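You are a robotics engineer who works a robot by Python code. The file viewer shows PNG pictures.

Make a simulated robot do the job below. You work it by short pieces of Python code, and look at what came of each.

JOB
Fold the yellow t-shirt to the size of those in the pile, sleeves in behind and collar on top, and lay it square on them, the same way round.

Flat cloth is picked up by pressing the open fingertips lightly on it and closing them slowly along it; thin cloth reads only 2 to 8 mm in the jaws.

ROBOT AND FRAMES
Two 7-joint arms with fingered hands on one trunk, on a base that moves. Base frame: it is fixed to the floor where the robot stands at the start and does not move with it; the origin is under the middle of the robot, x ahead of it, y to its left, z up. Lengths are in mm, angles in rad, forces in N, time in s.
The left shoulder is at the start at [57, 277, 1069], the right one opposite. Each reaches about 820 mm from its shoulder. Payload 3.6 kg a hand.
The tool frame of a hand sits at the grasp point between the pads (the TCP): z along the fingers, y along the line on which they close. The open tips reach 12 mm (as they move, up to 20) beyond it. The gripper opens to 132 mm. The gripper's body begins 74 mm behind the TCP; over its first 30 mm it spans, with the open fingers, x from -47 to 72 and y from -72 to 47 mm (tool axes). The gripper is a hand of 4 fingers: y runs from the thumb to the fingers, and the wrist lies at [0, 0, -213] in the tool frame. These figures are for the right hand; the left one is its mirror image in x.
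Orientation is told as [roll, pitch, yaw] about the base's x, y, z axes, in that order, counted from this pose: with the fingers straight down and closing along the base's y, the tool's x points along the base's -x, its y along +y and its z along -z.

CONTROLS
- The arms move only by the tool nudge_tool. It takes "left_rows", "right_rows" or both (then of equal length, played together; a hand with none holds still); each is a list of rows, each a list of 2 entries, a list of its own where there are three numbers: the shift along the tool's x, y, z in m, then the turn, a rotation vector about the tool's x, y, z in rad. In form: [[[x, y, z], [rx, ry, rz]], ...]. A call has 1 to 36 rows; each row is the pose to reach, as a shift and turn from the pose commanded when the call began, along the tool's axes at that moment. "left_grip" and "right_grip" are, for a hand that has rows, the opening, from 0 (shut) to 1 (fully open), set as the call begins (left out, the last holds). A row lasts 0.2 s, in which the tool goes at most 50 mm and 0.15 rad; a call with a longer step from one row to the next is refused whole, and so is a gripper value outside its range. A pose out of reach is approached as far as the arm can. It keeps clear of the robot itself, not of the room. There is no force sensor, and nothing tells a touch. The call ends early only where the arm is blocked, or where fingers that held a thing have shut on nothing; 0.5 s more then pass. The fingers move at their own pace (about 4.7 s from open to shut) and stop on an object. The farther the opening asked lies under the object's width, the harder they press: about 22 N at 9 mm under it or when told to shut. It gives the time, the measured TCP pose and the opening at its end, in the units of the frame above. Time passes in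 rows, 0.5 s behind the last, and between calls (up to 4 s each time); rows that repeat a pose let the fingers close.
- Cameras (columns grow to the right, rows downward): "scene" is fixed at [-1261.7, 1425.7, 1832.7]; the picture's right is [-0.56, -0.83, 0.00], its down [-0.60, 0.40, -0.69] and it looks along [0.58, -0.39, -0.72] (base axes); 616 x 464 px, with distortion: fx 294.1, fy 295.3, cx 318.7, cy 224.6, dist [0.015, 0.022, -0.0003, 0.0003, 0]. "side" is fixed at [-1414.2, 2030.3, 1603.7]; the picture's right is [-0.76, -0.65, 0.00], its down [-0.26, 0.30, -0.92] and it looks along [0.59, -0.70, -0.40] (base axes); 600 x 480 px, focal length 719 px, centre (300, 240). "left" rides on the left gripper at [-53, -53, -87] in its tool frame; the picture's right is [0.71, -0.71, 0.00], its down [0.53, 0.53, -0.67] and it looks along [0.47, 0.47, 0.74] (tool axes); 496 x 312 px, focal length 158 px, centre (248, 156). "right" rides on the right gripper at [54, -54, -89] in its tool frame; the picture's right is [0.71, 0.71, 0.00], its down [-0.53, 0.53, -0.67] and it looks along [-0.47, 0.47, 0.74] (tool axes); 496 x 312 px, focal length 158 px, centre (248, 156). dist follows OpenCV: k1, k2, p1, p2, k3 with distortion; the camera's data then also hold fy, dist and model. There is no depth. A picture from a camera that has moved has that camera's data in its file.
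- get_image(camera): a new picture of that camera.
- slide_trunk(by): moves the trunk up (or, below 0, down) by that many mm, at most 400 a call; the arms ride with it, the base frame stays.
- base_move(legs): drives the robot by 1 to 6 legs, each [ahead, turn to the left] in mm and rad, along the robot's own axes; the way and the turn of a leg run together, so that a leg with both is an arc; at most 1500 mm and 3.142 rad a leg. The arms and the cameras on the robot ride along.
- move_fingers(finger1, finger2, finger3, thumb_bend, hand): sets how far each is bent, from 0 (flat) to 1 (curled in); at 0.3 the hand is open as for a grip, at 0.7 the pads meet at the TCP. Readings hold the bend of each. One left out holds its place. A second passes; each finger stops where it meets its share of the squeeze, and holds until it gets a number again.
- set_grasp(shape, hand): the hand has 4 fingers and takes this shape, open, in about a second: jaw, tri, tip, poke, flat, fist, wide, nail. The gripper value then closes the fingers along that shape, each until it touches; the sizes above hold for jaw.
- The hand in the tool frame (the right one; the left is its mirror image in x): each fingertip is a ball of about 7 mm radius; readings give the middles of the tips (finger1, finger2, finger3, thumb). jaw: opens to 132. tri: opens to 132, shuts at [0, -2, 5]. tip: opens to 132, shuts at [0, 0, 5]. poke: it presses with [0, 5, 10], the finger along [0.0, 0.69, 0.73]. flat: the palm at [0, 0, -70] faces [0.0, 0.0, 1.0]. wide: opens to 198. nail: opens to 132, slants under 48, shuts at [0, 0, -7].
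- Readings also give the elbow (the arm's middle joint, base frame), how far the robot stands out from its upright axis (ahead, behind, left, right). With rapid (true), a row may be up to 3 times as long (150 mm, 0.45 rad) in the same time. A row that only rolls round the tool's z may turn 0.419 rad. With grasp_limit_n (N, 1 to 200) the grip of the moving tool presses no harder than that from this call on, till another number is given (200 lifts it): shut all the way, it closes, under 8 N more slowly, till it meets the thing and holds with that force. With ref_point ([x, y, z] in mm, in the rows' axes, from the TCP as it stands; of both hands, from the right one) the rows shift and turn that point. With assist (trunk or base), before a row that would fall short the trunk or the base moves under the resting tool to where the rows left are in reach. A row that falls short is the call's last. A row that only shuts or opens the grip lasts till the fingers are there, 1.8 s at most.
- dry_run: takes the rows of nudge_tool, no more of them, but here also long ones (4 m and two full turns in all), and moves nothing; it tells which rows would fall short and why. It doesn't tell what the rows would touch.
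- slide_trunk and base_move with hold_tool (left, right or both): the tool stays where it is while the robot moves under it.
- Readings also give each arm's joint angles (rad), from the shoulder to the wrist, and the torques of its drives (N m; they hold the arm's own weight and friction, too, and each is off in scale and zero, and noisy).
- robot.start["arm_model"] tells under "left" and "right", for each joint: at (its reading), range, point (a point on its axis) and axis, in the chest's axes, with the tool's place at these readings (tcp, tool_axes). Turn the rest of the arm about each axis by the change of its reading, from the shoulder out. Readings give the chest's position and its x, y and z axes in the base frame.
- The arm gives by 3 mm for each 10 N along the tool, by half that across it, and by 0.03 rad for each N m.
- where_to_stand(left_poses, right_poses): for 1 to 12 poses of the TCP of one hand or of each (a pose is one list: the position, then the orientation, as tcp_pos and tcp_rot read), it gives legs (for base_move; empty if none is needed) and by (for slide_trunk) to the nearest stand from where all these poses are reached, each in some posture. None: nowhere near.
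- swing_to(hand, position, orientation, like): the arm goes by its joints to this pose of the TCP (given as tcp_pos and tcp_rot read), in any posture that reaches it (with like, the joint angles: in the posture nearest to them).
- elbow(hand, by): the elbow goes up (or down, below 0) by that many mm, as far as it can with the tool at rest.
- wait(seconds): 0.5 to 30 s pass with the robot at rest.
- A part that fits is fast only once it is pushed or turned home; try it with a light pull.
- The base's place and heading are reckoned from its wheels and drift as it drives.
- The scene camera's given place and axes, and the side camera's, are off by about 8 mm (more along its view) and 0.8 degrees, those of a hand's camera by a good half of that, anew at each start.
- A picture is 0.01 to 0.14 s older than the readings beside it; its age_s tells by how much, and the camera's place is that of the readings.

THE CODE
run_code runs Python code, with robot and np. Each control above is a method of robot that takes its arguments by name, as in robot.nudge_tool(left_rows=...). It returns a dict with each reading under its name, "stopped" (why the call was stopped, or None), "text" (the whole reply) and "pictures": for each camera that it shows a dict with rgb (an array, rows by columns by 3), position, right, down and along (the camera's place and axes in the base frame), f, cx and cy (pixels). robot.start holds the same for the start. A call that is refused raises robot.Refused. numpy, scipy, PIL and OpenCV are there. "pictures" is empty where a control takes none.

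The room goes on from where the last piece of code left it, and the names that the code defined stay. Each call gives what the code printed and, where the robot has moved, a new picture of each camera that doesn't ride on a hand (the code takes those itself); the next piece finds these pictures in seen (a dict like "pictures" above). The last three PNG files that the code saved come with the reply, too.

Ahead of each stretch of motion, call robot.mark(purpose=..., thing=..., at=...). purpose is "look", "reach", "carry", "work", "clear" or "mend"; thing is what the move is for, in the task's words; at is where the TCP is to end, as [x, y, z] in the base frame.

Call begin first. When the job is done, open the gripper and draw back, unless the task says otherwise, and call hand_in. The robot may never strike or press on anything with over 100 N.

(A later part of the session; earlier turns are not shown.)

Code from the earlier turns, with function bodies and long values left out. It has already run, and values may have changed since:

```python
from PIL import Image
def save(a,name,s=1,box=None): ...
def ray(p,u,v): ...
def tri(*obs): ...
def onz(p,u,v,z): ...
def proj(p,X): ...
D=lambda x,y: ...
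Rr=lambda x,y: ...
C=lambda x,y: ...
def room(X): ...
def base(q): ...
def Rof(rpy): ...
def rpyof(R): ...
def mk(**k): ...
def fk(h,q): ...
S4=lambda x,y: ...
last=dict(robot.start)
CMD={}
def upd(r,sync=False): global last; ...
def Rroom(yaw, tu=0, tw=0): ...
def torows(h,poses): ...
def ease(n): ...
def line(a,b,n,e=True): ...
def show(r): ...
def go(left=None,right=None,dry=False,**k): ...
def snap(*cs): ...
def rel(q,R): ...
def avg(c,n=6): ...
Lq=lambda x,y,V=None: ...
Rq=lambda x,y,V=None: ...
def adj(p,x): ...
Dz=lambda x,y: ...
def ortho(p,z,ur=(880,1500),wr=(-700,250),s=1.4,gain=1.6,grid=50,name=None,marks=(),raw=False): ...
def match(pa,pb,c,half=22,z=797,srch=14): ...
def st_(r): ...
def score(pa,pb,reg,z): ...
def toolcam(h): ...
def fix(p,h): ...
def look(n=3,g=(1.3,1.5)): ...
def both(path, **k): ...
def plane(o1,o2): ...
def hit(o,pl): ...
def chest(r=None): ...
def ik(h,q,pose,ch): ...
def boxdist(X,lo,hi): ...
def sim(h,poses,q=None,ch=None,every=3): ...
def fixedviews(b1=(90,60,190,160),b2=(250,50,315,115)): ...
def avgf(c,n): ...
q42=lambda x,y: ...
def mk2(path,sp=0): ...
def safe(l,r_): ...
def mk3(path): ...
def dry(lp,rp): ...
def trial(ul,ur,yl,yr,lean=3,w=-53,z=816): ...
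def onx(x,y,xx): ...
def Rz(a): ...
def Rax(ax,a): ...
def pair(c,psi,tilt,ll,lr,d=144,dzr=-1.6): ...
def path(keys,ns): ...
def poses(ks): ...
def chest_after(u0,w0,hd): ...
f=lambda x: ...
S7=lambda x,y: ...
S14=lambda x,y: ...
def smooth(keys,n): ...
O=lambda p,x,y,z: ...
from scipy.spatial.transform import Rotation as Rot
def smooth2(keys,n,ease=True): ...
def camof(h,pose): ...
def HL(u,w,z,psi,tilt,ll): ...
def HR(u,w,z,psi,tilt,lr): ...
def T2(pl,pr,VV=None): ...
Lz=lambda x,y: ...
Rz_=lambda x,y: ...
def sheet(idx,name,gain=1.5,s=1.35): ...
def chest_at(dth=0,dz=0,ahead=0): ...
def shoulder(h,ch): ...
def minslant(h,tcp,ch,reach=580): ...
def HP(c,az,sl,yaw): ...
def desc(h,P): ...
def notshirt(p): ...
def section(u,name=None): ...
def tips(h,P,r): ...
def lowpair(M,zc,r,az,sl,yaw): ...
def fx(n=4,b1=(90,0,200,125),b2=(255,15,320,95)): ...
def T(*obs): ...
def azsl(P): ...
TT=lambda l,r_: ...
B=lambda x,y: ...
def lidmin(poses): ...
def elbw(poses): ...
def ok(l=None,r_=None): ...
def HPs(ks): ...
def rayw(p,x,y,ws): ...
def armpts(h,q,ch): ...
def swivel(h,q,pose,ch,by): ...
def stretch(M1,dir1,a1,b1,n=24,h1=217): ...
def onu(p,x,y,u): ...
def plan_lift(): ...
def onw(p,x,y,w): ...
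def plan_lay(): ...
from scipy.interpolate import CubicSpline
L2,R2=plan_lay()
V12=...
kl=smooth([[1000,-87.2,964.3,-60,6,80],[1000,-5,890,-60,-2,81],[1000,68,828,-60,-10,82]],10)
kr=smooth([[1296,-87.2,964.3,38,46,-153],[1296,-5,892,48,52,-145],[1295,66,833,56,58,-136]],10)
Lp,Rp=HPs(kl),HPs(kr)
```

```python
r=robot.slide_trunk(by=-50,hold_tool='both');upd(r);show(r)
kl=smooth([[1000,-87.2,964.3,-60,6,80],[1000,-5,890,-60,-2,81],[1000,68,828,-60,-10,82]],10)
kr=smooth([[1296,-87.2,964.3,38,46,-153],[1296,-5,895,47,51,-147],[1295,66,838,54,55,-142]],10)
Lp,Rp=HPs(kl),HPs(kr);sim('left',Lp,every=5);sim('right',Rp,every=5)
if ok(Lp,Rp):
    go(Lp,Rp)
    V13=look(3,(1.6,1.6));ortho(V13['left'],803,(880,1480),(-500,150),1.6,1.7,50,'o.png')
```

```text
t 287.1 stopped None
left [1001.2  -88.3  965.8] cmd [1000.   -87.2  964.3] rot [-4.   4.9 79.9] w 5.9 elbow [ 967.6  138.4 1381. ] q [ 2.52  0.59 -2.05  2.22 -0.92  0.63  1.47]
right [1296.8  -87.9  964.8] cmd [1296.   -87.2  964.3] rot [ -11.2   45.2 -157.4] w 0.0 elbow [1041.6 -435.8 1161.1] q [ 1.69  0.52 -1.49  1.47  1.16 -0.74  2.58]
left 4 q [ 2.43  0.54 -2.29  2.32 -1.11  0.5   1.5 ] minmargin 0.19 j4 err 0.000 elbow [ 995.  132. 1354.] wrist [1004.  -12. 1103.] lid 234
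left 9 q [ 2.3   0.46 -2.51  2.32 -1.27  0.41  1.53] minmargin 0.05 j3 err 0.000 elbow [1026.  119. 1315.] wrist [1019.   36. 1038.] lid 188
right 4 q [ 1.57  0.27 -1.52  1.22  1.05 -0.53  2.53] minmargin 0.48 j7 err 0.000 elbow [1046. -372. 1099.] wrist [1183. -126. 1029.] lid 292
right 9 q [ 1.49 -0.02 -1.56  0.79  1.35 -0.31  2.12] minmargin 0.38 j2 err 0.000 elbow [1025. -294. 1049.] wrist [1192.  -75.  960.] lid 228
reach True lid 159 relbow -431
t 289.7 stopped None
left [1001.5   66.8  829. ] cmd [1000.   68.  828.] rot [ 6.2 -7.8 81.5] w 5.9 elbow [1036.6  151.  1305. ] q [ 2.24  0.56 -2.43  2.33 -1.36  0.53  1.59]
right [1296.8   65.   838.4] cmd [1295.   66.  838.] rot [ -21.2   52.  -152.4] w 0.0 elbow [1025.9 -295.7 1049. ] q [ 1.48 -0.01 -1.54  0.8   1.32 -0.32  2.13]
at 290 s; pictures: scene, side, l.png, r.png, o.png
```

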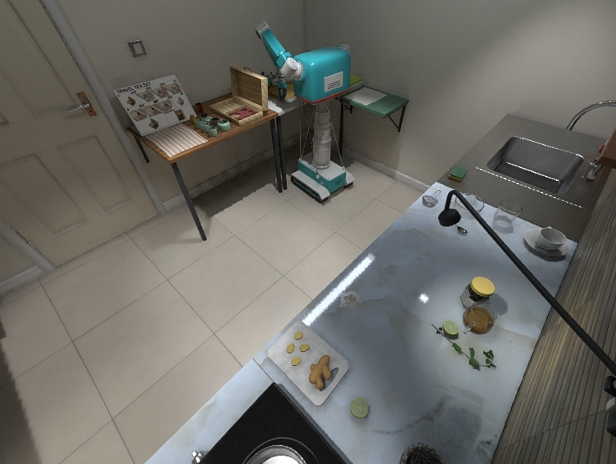

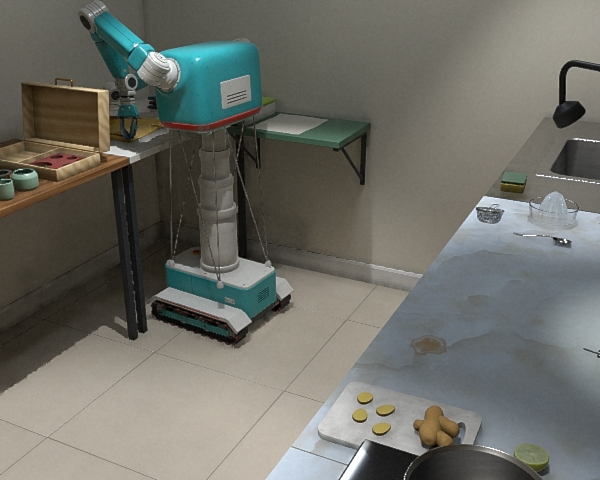

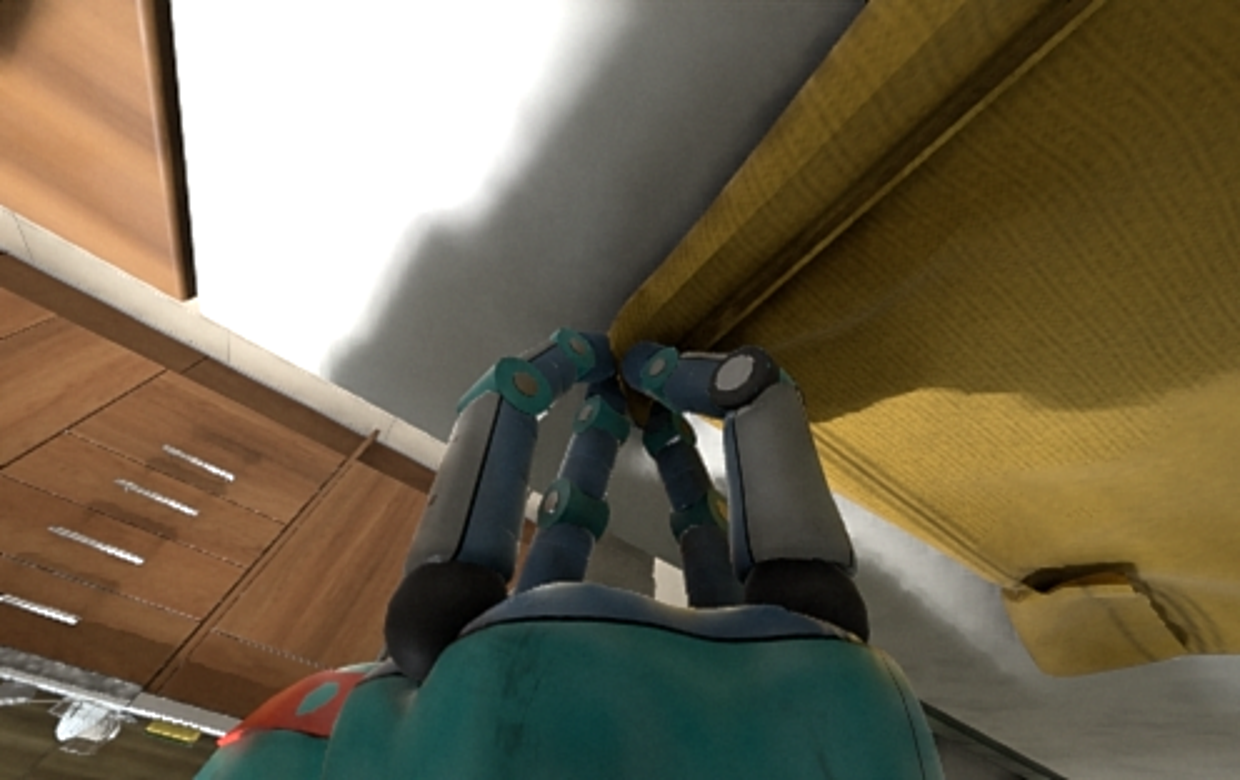

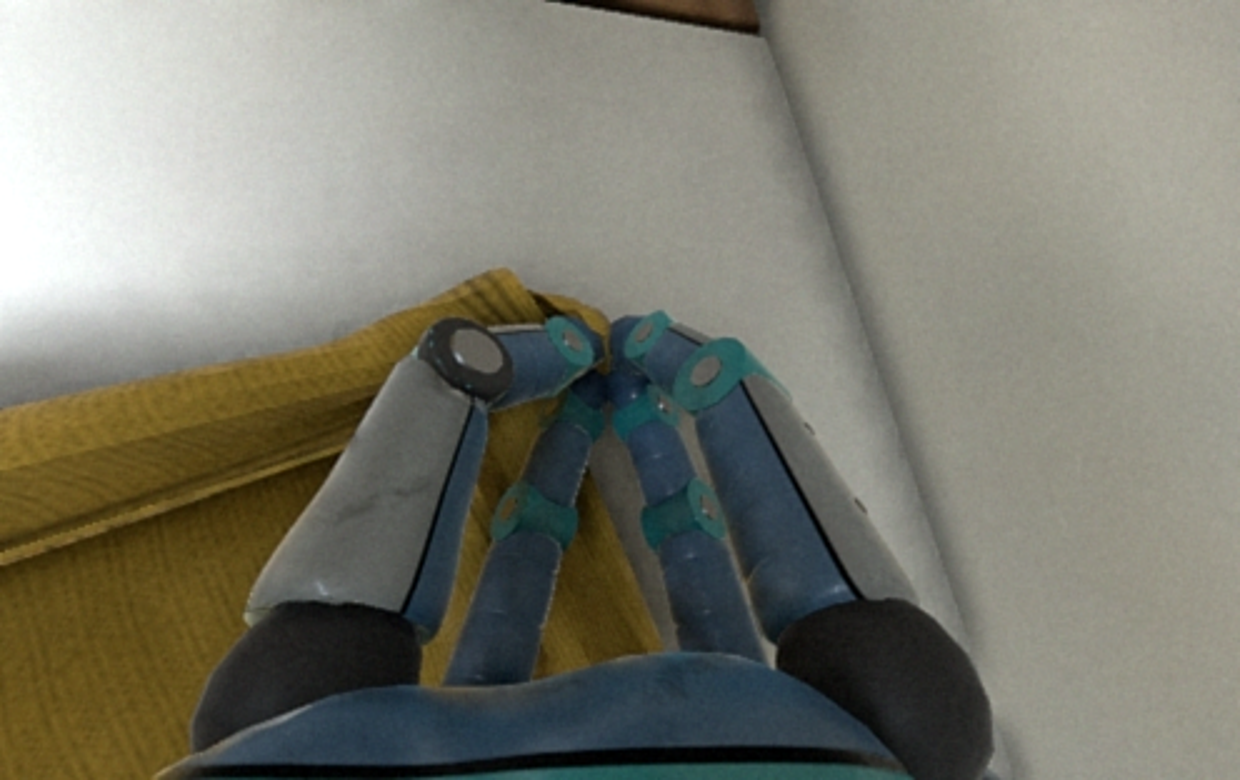

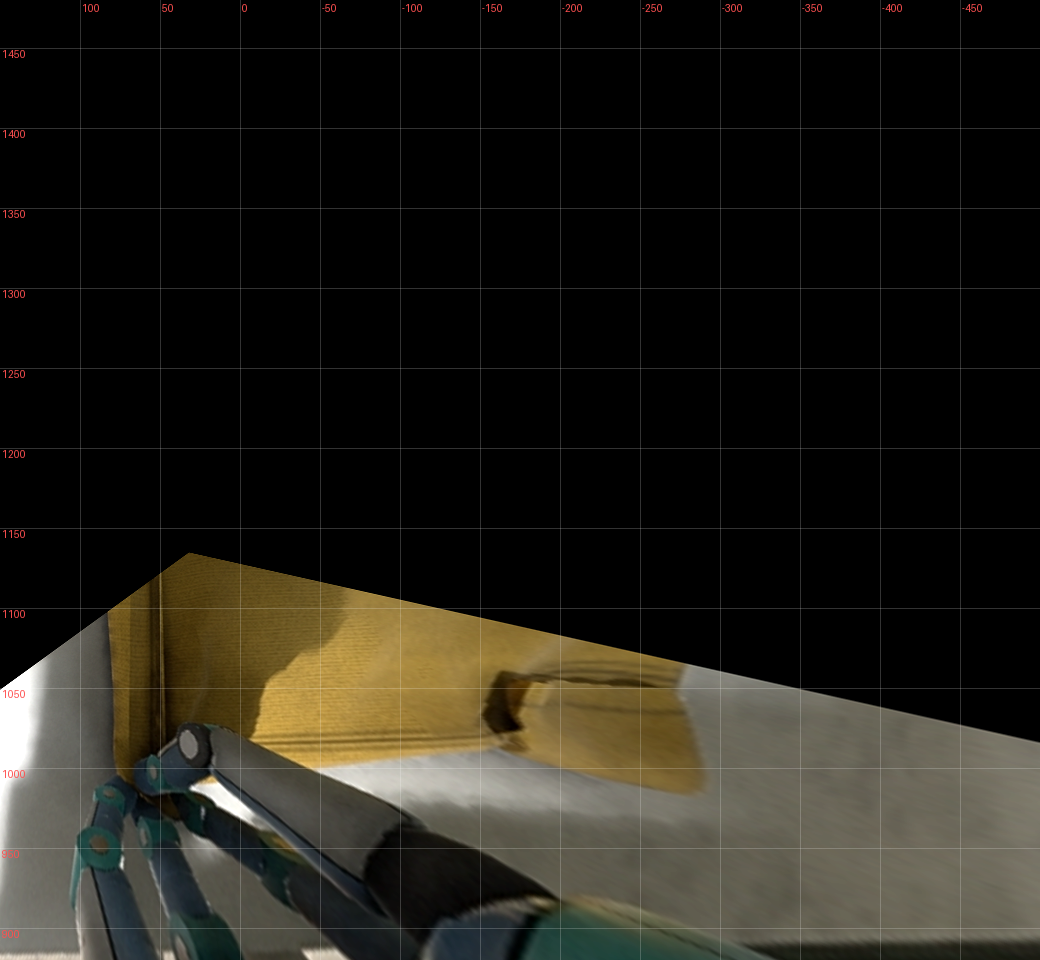

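```python
kl=[[1000,68,828,-60,-10,82],[1000,69,830,-60,-10,82],[1000,71,834,-60,-10,82],[1000,73,840,-60,-10,82]]+smooth([[1000,73,840,-60,-10,82],[1020,70,915,-60,-4,75],[1110,40,1020,-60,4,60],[1190,20,1065,-60,8,45]],18)
kr=[[1295,66,840,54,55,-142],[1295,67,844,54,55,-142],[1295,68,849,54,55,-142],[1295,69,856,54,55,-142]]+smooth([[1295,69,856,54,55,-142],[1290,0,925,48,45,-120],[1240,-160,1020,35,22,-82],[1190,-250,1065,20,6,-45]],18)
Lp,Rp=HPs(kl),HPs(kr);sim('left',Lp,every=6);sim('right',Rp,every=6)
print(min(np.linalg.norm(a[0]-b[0]) for a,b in zip(Lp,Rp)))
if ok(Lp,Rp):
    robot.mark(purpose='reach',thing='yellow t-shirt far sleeve',at=[float(x) for x in base(np.array([1350,-250,812.]))])
    go(Lp,Rp,left_grip=0.36,right_grip=0.36)
    V14=look(4,(1.6,1.6))
    A=ortho(V14['left'],803,(880,1480),(-450,200),1.3,1.6,50);B=ortho(V14['right'],803,(880,1480),(-450,200),1.3,1.7,50)
    I=Image.new('RGB',(A.width*2,A.height));I.paste(A,(0,0));I.paste(B,(A.width,0));I.save('o.png')
```

```text
left 5 q [ 2.27  0.62 -2.43  2.36 -1.33  0.56  1.53] minmargin 0.14 j3 err 0.000 elbow [1028.  167. 1318.] wrist [1018.   43. 1056.] lid 172
left 11 q [ 2.42  0.94 -2.31  2.33 -1.08  0.79  1.05] minmargin 0.18 j4 err 0.000 elbow [ 977.  256. 1355.] wrist [1042.   58. 1154.] lid 183
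left 17 q [ 2.34  1.01 -2.05  1.82 -0.86  1.12  0.32] minmargin 0.52 j3 err 0.000 elbow [ 983.  272. 1341.] wrist [1149.   48. 1265.] lid 216
left 21 q [ 2.3   0.97 -2.01  1.69 -0.85  1.16  0.17] minmargin 0.56 j3 err 0.000 elbow [ 994.  264. 1334.] wrist [1175.   46. 1276.] lid 224
right 5 q [ 1.53  0.02 -1.53  0.86  1.31 -0.36  2.15] minmargin 0.42 j2 err 0.000 elbow [1031. -301. 1065.] wrist [1193.  -74.  986.] lid 228
right 11 q [ 1.79  0.37 -1.59  1.29  1.48 -0.69  1.73] minmargin 0.77 j2 err 0.000 elbow [1044. -379. 1175.] wrist [1185. -134. 1112.] lid 315
right 17 q [ 1.97  0.76 -1.51  1.51  1.9  -1.37  0.51] minmargin 0.64 j6 err 0.000 elbow [1002. -477. 1261.] wrist [1171. -242. 1262.] lid 477
right 21 q [ 1.97  0.81 -1.49  1.52  1.95 -1.49  0.24] minmargin 0.52 j6 err 0.000 elbow [ 996. -489. 1264.] wrist [1169. -258. 1277.] lid 501
238.45293165040053
reach True lid 147 relbow -489
Traceback (most recent call last):
  File "code171", line 8, in <module>
    go(Lp,Rp,left_grip=0.36,right_grip=0.36)
    ~~^^^^^^^^^^^^^^^^^^^^^^^^^^^^^^^^^^^^^^
  File "code9", line 32, in go
    r=robot.nudge_tool(**a,**k)
Refused: row 12 steps farther than a row can; nothing moved
at 290 s; pictures: scene, side
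```

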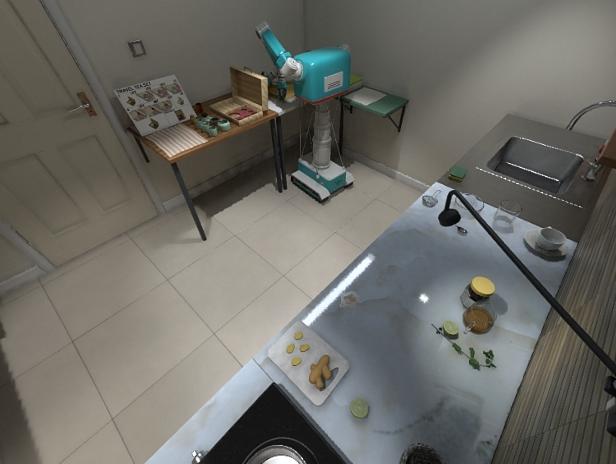

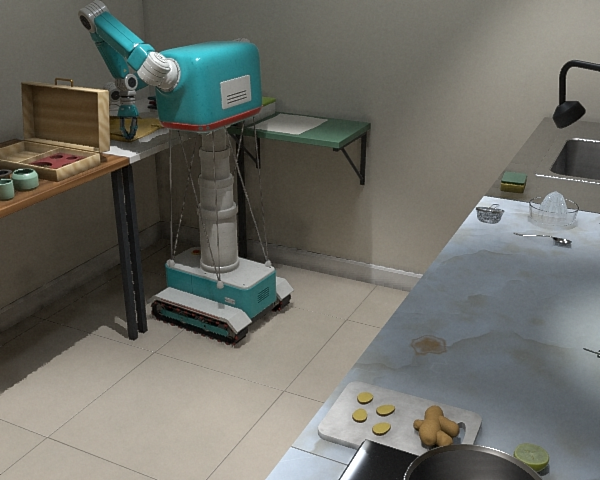

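```python
def steps(h,P):
    Q=[CMD[h]]+list(P)
    return round(max(np.linalg.norm(a[0]-b[0]) for a,b in zip(Q[:-1],Q[1:])),1),round(max(np.linalg.norm(Rot.from_matrix(a[1].T@b[1]).as_rotvec()) for a,b in zip(Q[:-1],Q[1:])),3)
def both_o(V,z=803,ur=(880,1480),wr=(-450,200),s=1.3,g=(1.6,1.7)):
    A=ortho(V['left'],z,ur,wr,s,g[0],50);B=ortho(V['right'],z,ur,wr,s,g[1],50)
    I=Image.new('RGB',(A.width*2,A.height));I.paste(A,(0,0));I.paste(B,(A.width,0));I.save('o.png')
kl=[[1000,68,828,-60,-10,82],[1000,69,830,-60,-10,82],[1000,71,834,-60,-10,82],[1000,73,840,-60,-10,82]]+smooth([[1000,73,840,-60,-10,82],[1020,70,915,-60,-4,75],[1110,40,1020,-60,4,60],[1190,20,1065,-60,8,45]],24)
kr=[[1295,66,840,54,55,-142],[1295,67,844,54,55,-142],[1295,68,849,54,55,-142],[1295,69,856,54,55,-142]]+smooth([[1295,69,856,54,55,-142],[1290,0,925,48,43,-112],[1240,-160,1020,35,23,-79],[1190,-250,1065,20,6,-45]],24)
Lp,Rp=HPs(kl),HPs(kr);print(steps('left',Lp),steps('right',Rp))
if ok(Lp,Rp):
    go(Lp,Rp,left_grip=0.36,right_grip=0.36)
    V14=look(4,(1.6,1.6));both_o(V14)
```

```text
(np.float64(28.4), np.float64(0.059)) (np.float64(38.7), np.float64(0.136))
reach True lid 147 relbow -489
t 296.0 stopped None
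left [1189.9   19.9 1066. ] cmd [1190.   20. 1065.] rot [-7.9  1.9 45.1] w 48.0 elbow [1001.3  274.3 1321. ] q [ 2.22  1.   -1.89  1.7  -0.93  1.22  0.23]
right [1191.5 -251.1 1066.1] cmd [1190. -250. 1065.] rot [  5.4  -2.4 -45.2] w 48.4 elbow [ 994.9 -489.9 1264.8] q [ 1.97  0.81 -1.48  1.51  1.96 -1.49  0.23]
at 296 s; pictures: scene, side, l.png, r.png, o.png
```

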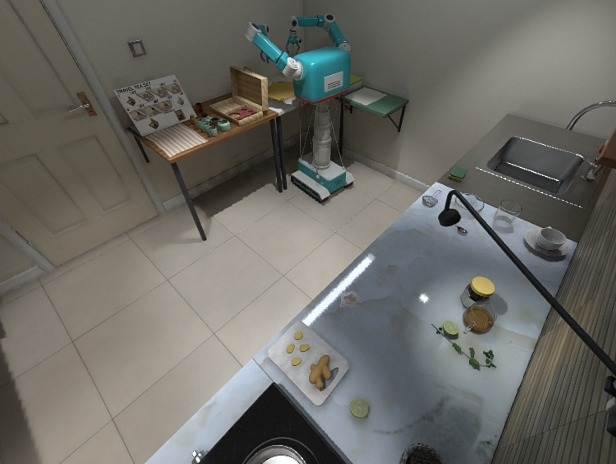

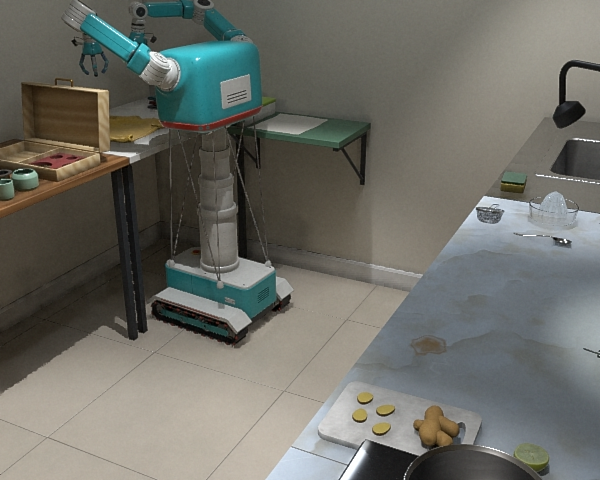

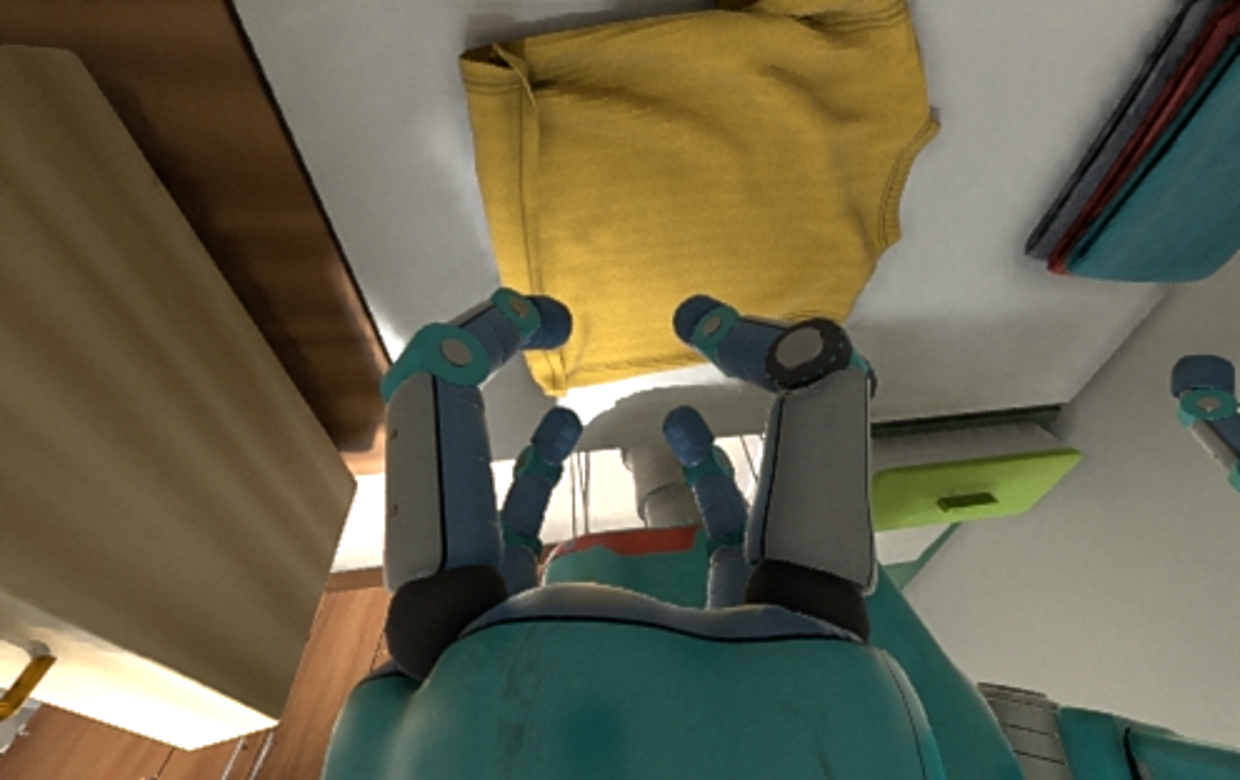

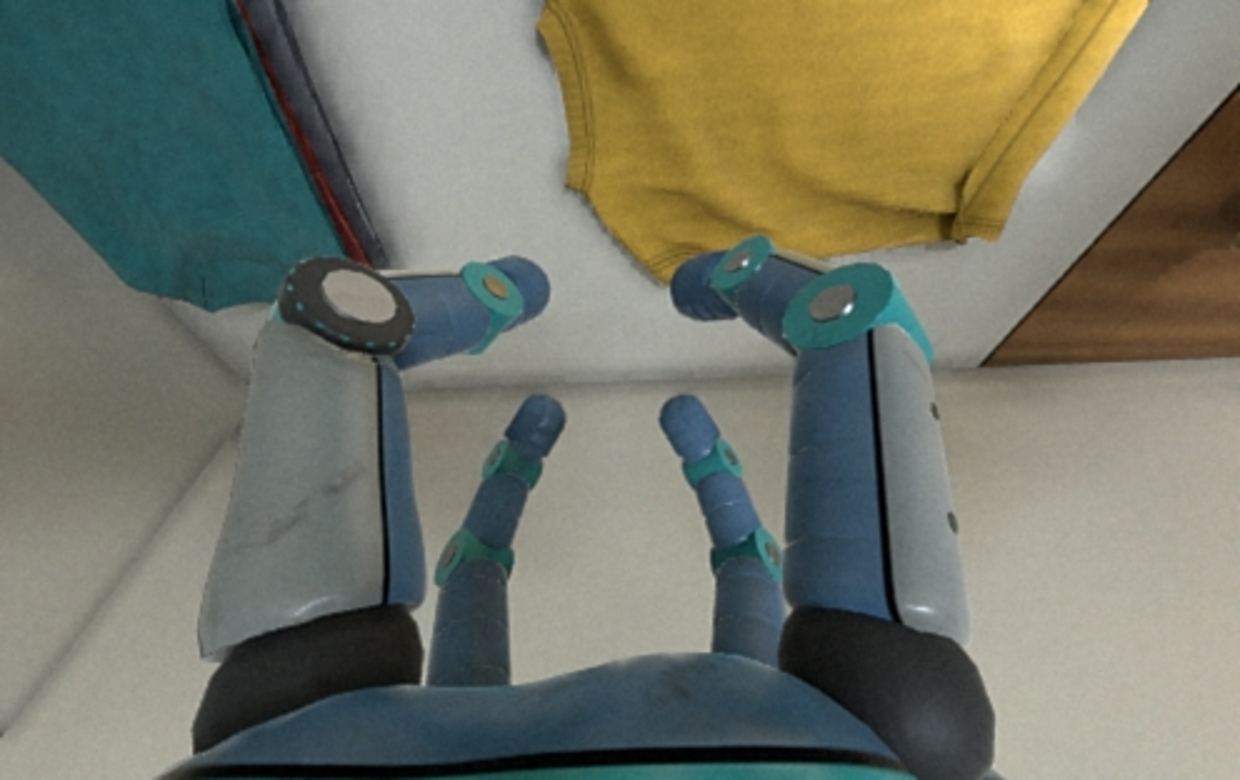

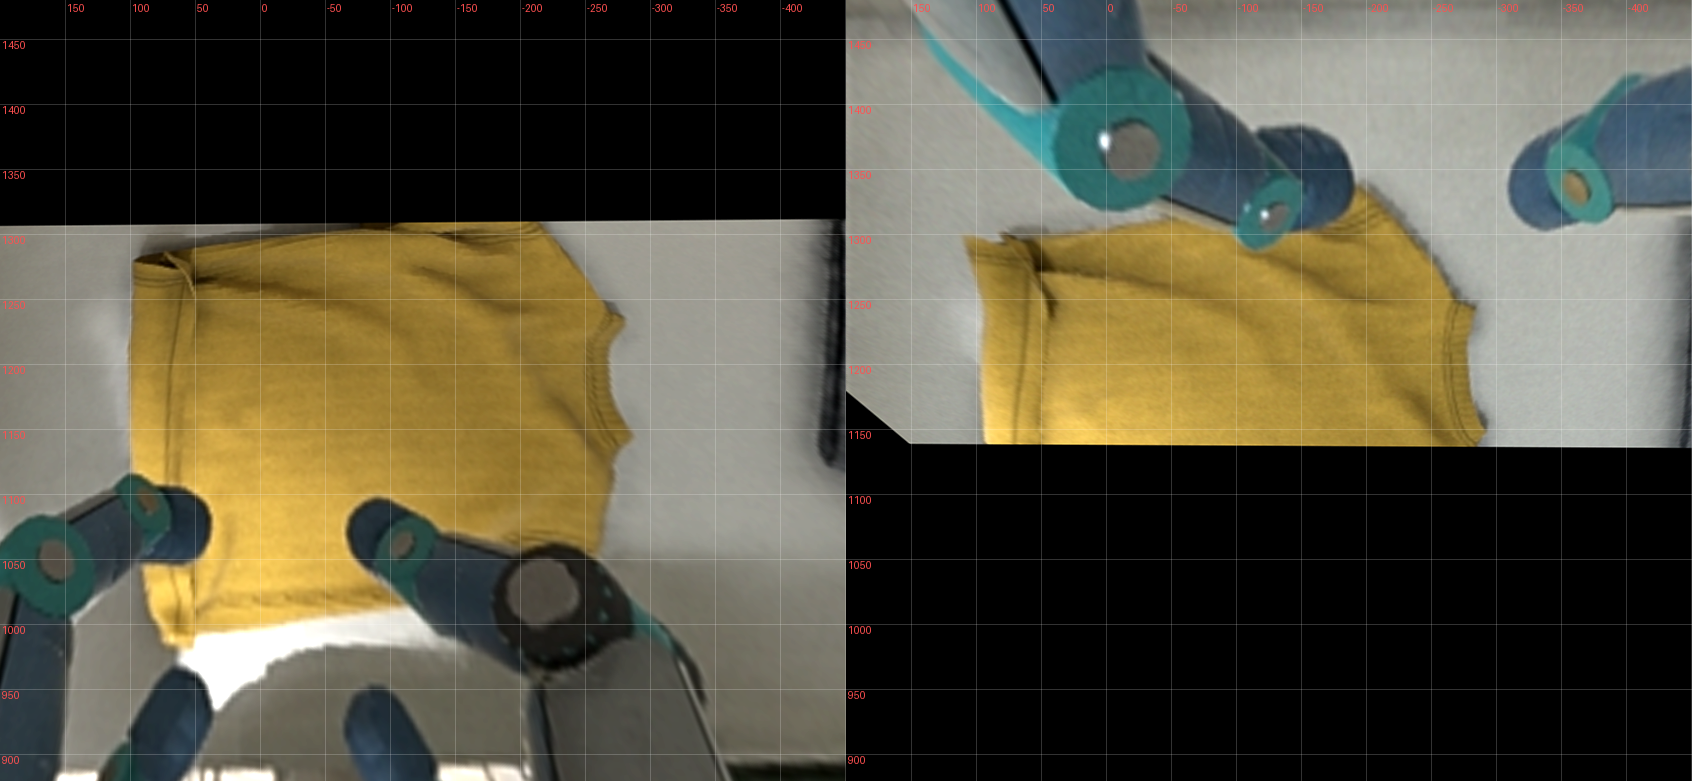

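```python
V14=look(12,(1.6,1.6))
a=Image.fromarray(np.clip(V14['left']['rgb']*1.9,0,255).astype(np.uint8)).crop((170,0,250,70)).resize((880,770),Image.LANCZOS)
b=Image.fromarray(np.clip(V14['right']['rgb']*1.9,0,255).astype(np.uint8)).crop((350,45,430,115)).resize((880,770),Image.LANCZOS)
I=Image.new('RGB',(1760,770));I.paste(a,(0,0));I.paste(b,(880,0));I.save('o.png')
a=np.mean([robot.get_image(camera='side')['pictures']['side']['rgb'] for _ in range(12)],0)
Image.fromarray(np.clip(a*2.2,0,255).astype(np.uint8)).crop((100,100,180,155)).resize((1280,880),Image.LANCZOS).save('f.png')
print(room(V14['left']['position']),room(V14['right']['position']))
```

```text
[1264.9   31.6 1162.4] [1116.9 -251.4 1139.1]
at 296 s; pictures: r.png, o.png, f.png
```

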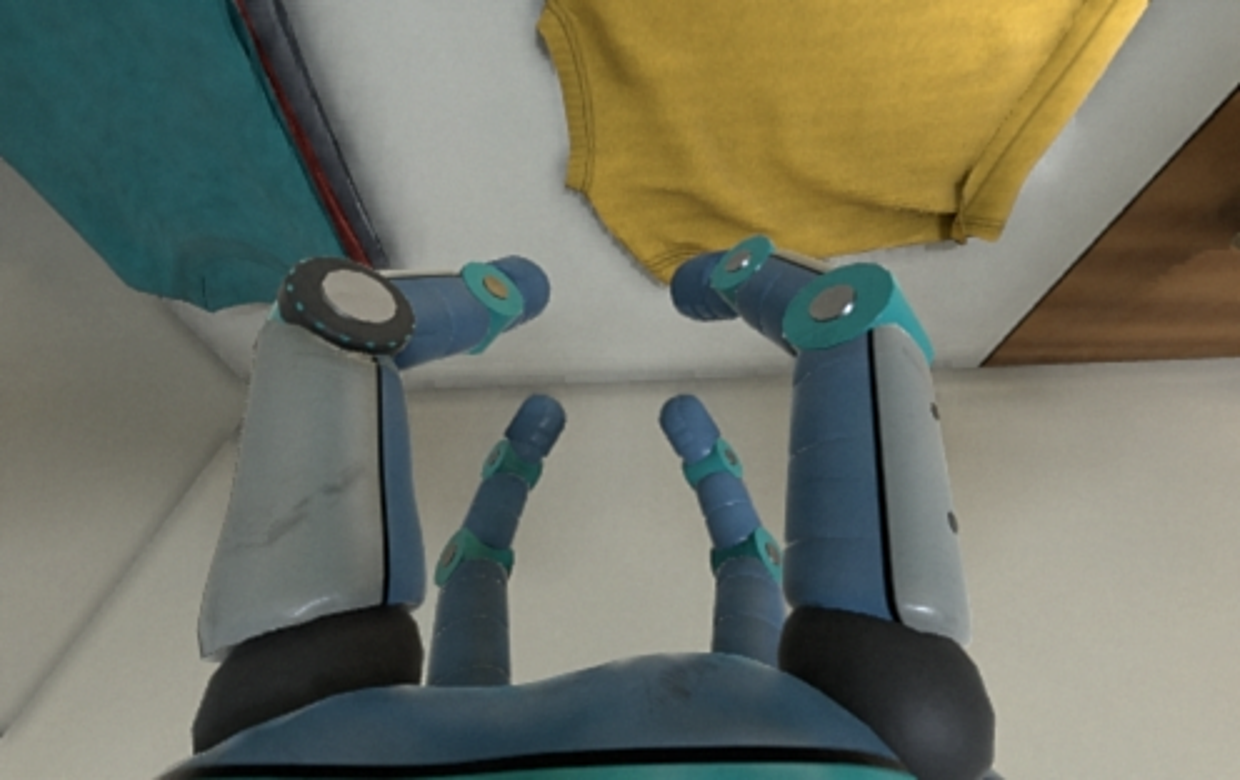

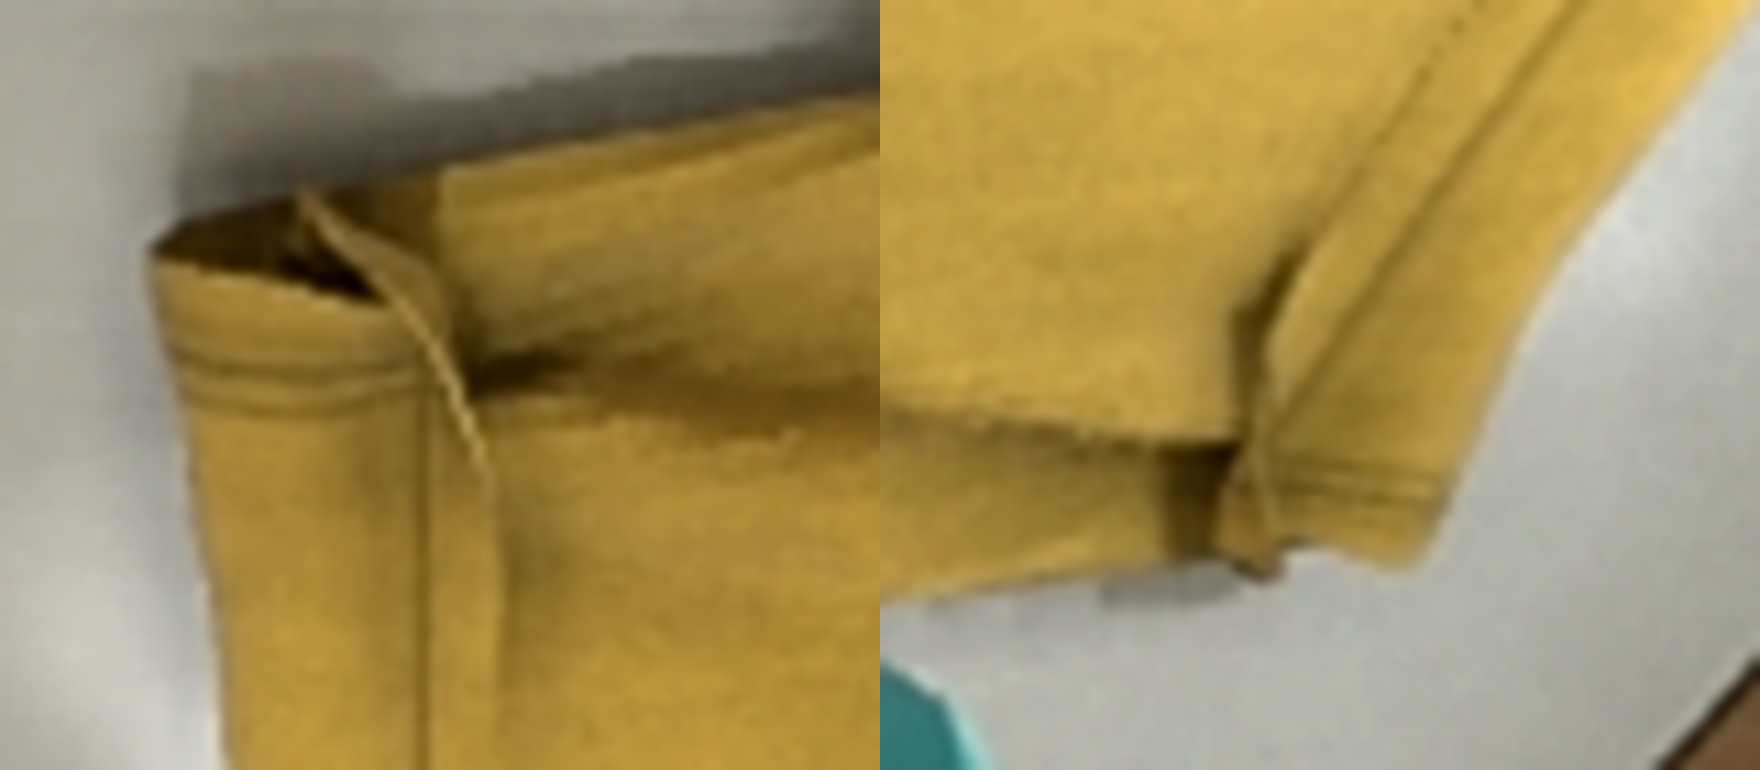

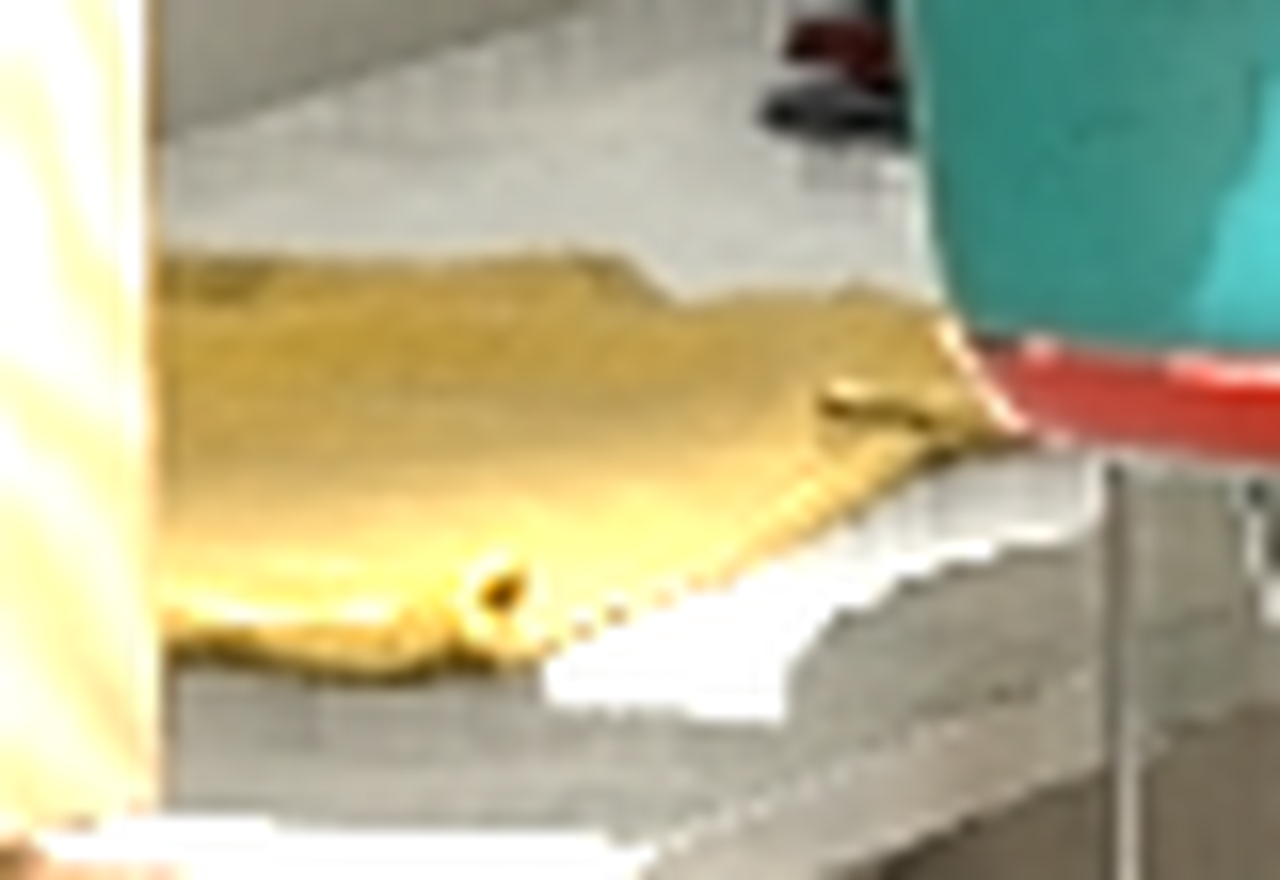

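```python
pl,pr=V14['left'],V14['right']
Lz_=lambda x,y:(pl,170+x/11,y/11);Rz__=lambda x,y:(pr,350+(x-880)/11,45+y/11)
for n,a,b in [('tip',(305,192),(1275,575)),('foldc',(150,255),(1420,570)),('bend',(490,480),(1268,350)),('seamfold',(178,380),(1447,488)),('finlow',(440,285),(1220,535)),('seamhem',(420,385),(1270,470))]:
    print(n,T(Lz_(*a),Rz__(*b)))
L25=lambda x,y:(pl,x/2.5,y/2.5);R25=lambda x,y:(pr,x/2.5,y/2.5)
for n,a,b in [('neckfar',(940,125),(567,187)),('necknear',(900,238),(538,28))]:print(n,T(L25(*a),R25(*b)))
ortho(pl,805,(950,1350),(-330,150),2.4,1.6,50,'o.png')
```

```text
tip (array([1289.,   70.,  816.]), [3.9, 3.9])
foldc (array([1283.,   91.,  824.]), [5.4, 5.4])
bend (array([1252.,   49.,  803.]), [1.6, 1.6])
seamfold (array([1269.,   91.,  818.]), [5.9, 5.9])
finlow (array([1279.,   51.,  818.]), [4.5, 4.5])
seamhem (array([1268.,   56.,  814.]), [4.8, 4.8])
neckfar (array([1240., -280.,  805.]), [4.1, 4.1])
necknear (array([1146., -290.,  800.]), [3.3, 3.3])
at 296 s; pictures: o.png
```

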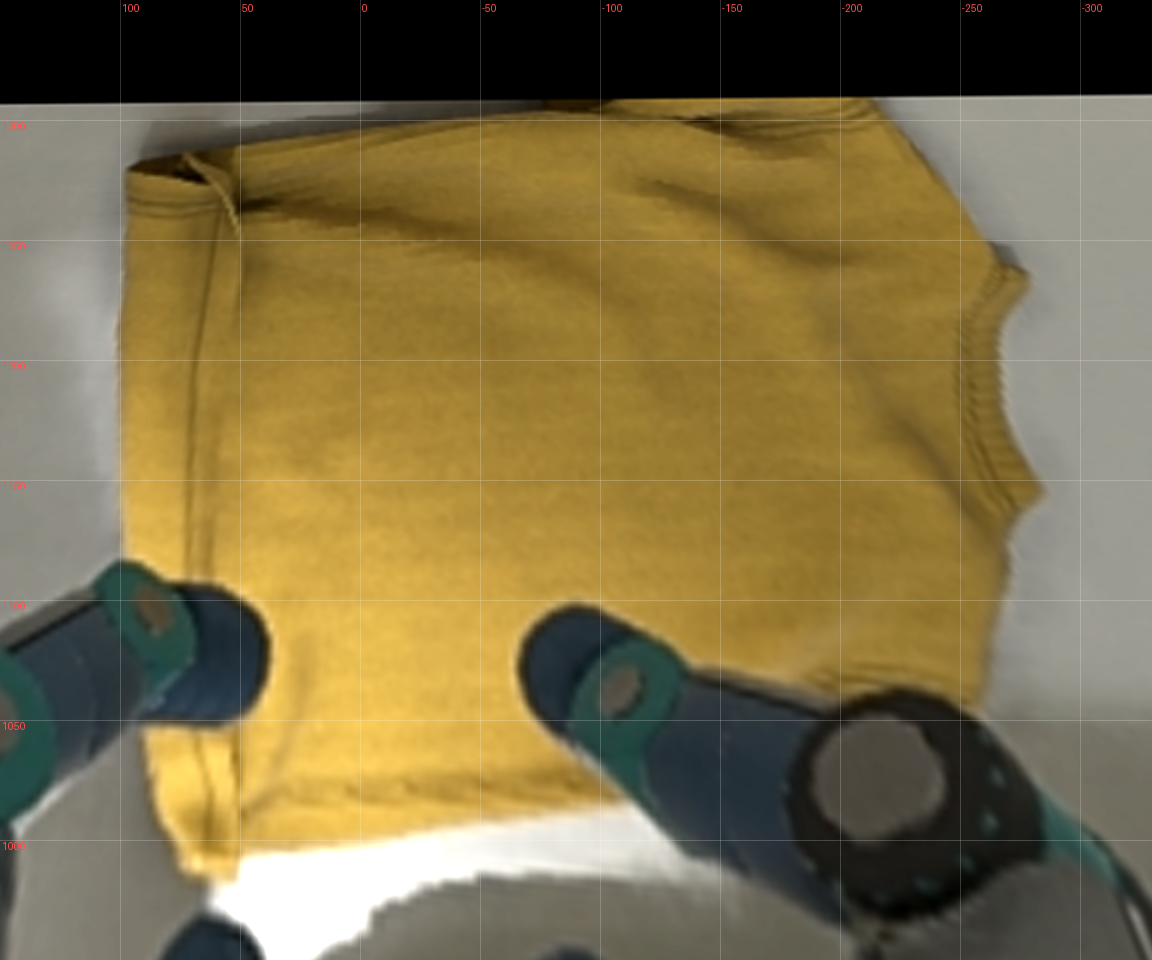

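```python
Lp=line(CMD['left'],HP([1268,62,900],0,0,45),10)
Rp=line(CMD['right'],HP([1318,-195,925],20,14,-45),10)
sim('left',Lp,every=5);sim('right',Rp,every=5);print(steps('left',Lp),steps('right',Rp))
if ok(Lp,Rp):
    go(Lp,Rp,left_grip=0.26)
    V15=look(8,(1.8,1.8));both_o(V15,805,(1100,1480),(-330,170),1.7,(1.8,1.8))
```

```text
left 4 q [ 2.05  0.91 -1.96  1.58 -1.01  1.15  0.14] minmargin 0.61 j3 err 0.000 elbow [1036.  260. 1279.] wrist [1222.   54. 1195.] lid 179
left 9 q [ 1.88  0.78 -2.    1.37 -1.05  1.12  0.02] minmargin 0.57 j3 err 0.000 elbow [1067.  237. 1225.] wrist [1268.   62. 1113.] lid 126
right 4 q [ 1.86  0.63 -1.54  1.3   1.83 -1.34  0.16] minmargin 0.67 j6 err 0.000 elbow [1026. -450. 1220.] wrist [1219. -235. 1205.] lid 472
right 9 q [ 1.74  0.4  -1.57  0.94  1.75 -1.21  0.02] minmargin 0.80 j2 err 0.000 elbow [1046. -393. 1164.] wrist [1270. -213. 1132.] lid 446
(np.float64(23.2), np.float64(0.017)) (np.float64(24.5), np.float64(0.017))
reach True lid 104 relbow -485
t 298.5 stopped None
left [1267.9   62.2  901. ] cmd [1268.   62.  900.] rot [-0.1 -0.1 45.1] w 33.9 elbow [1064.8  238.9 1225.8] q [ 1.88  0.79 -1.99  1.38 -1.05  1.13  0.03]
right [1319.2 -197.   926.1] cmd [1318. -195.  925.] rot [ 12.5  -5.8 -45.6] w 48.4 elbow [1045.8 -394.3 1164. ] q [ 1.74  0.4  -1.56  0.94  1.75 -1.22  0.01]
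at 299 s; pictures: scene, side, l.png, r.png, o.png
```

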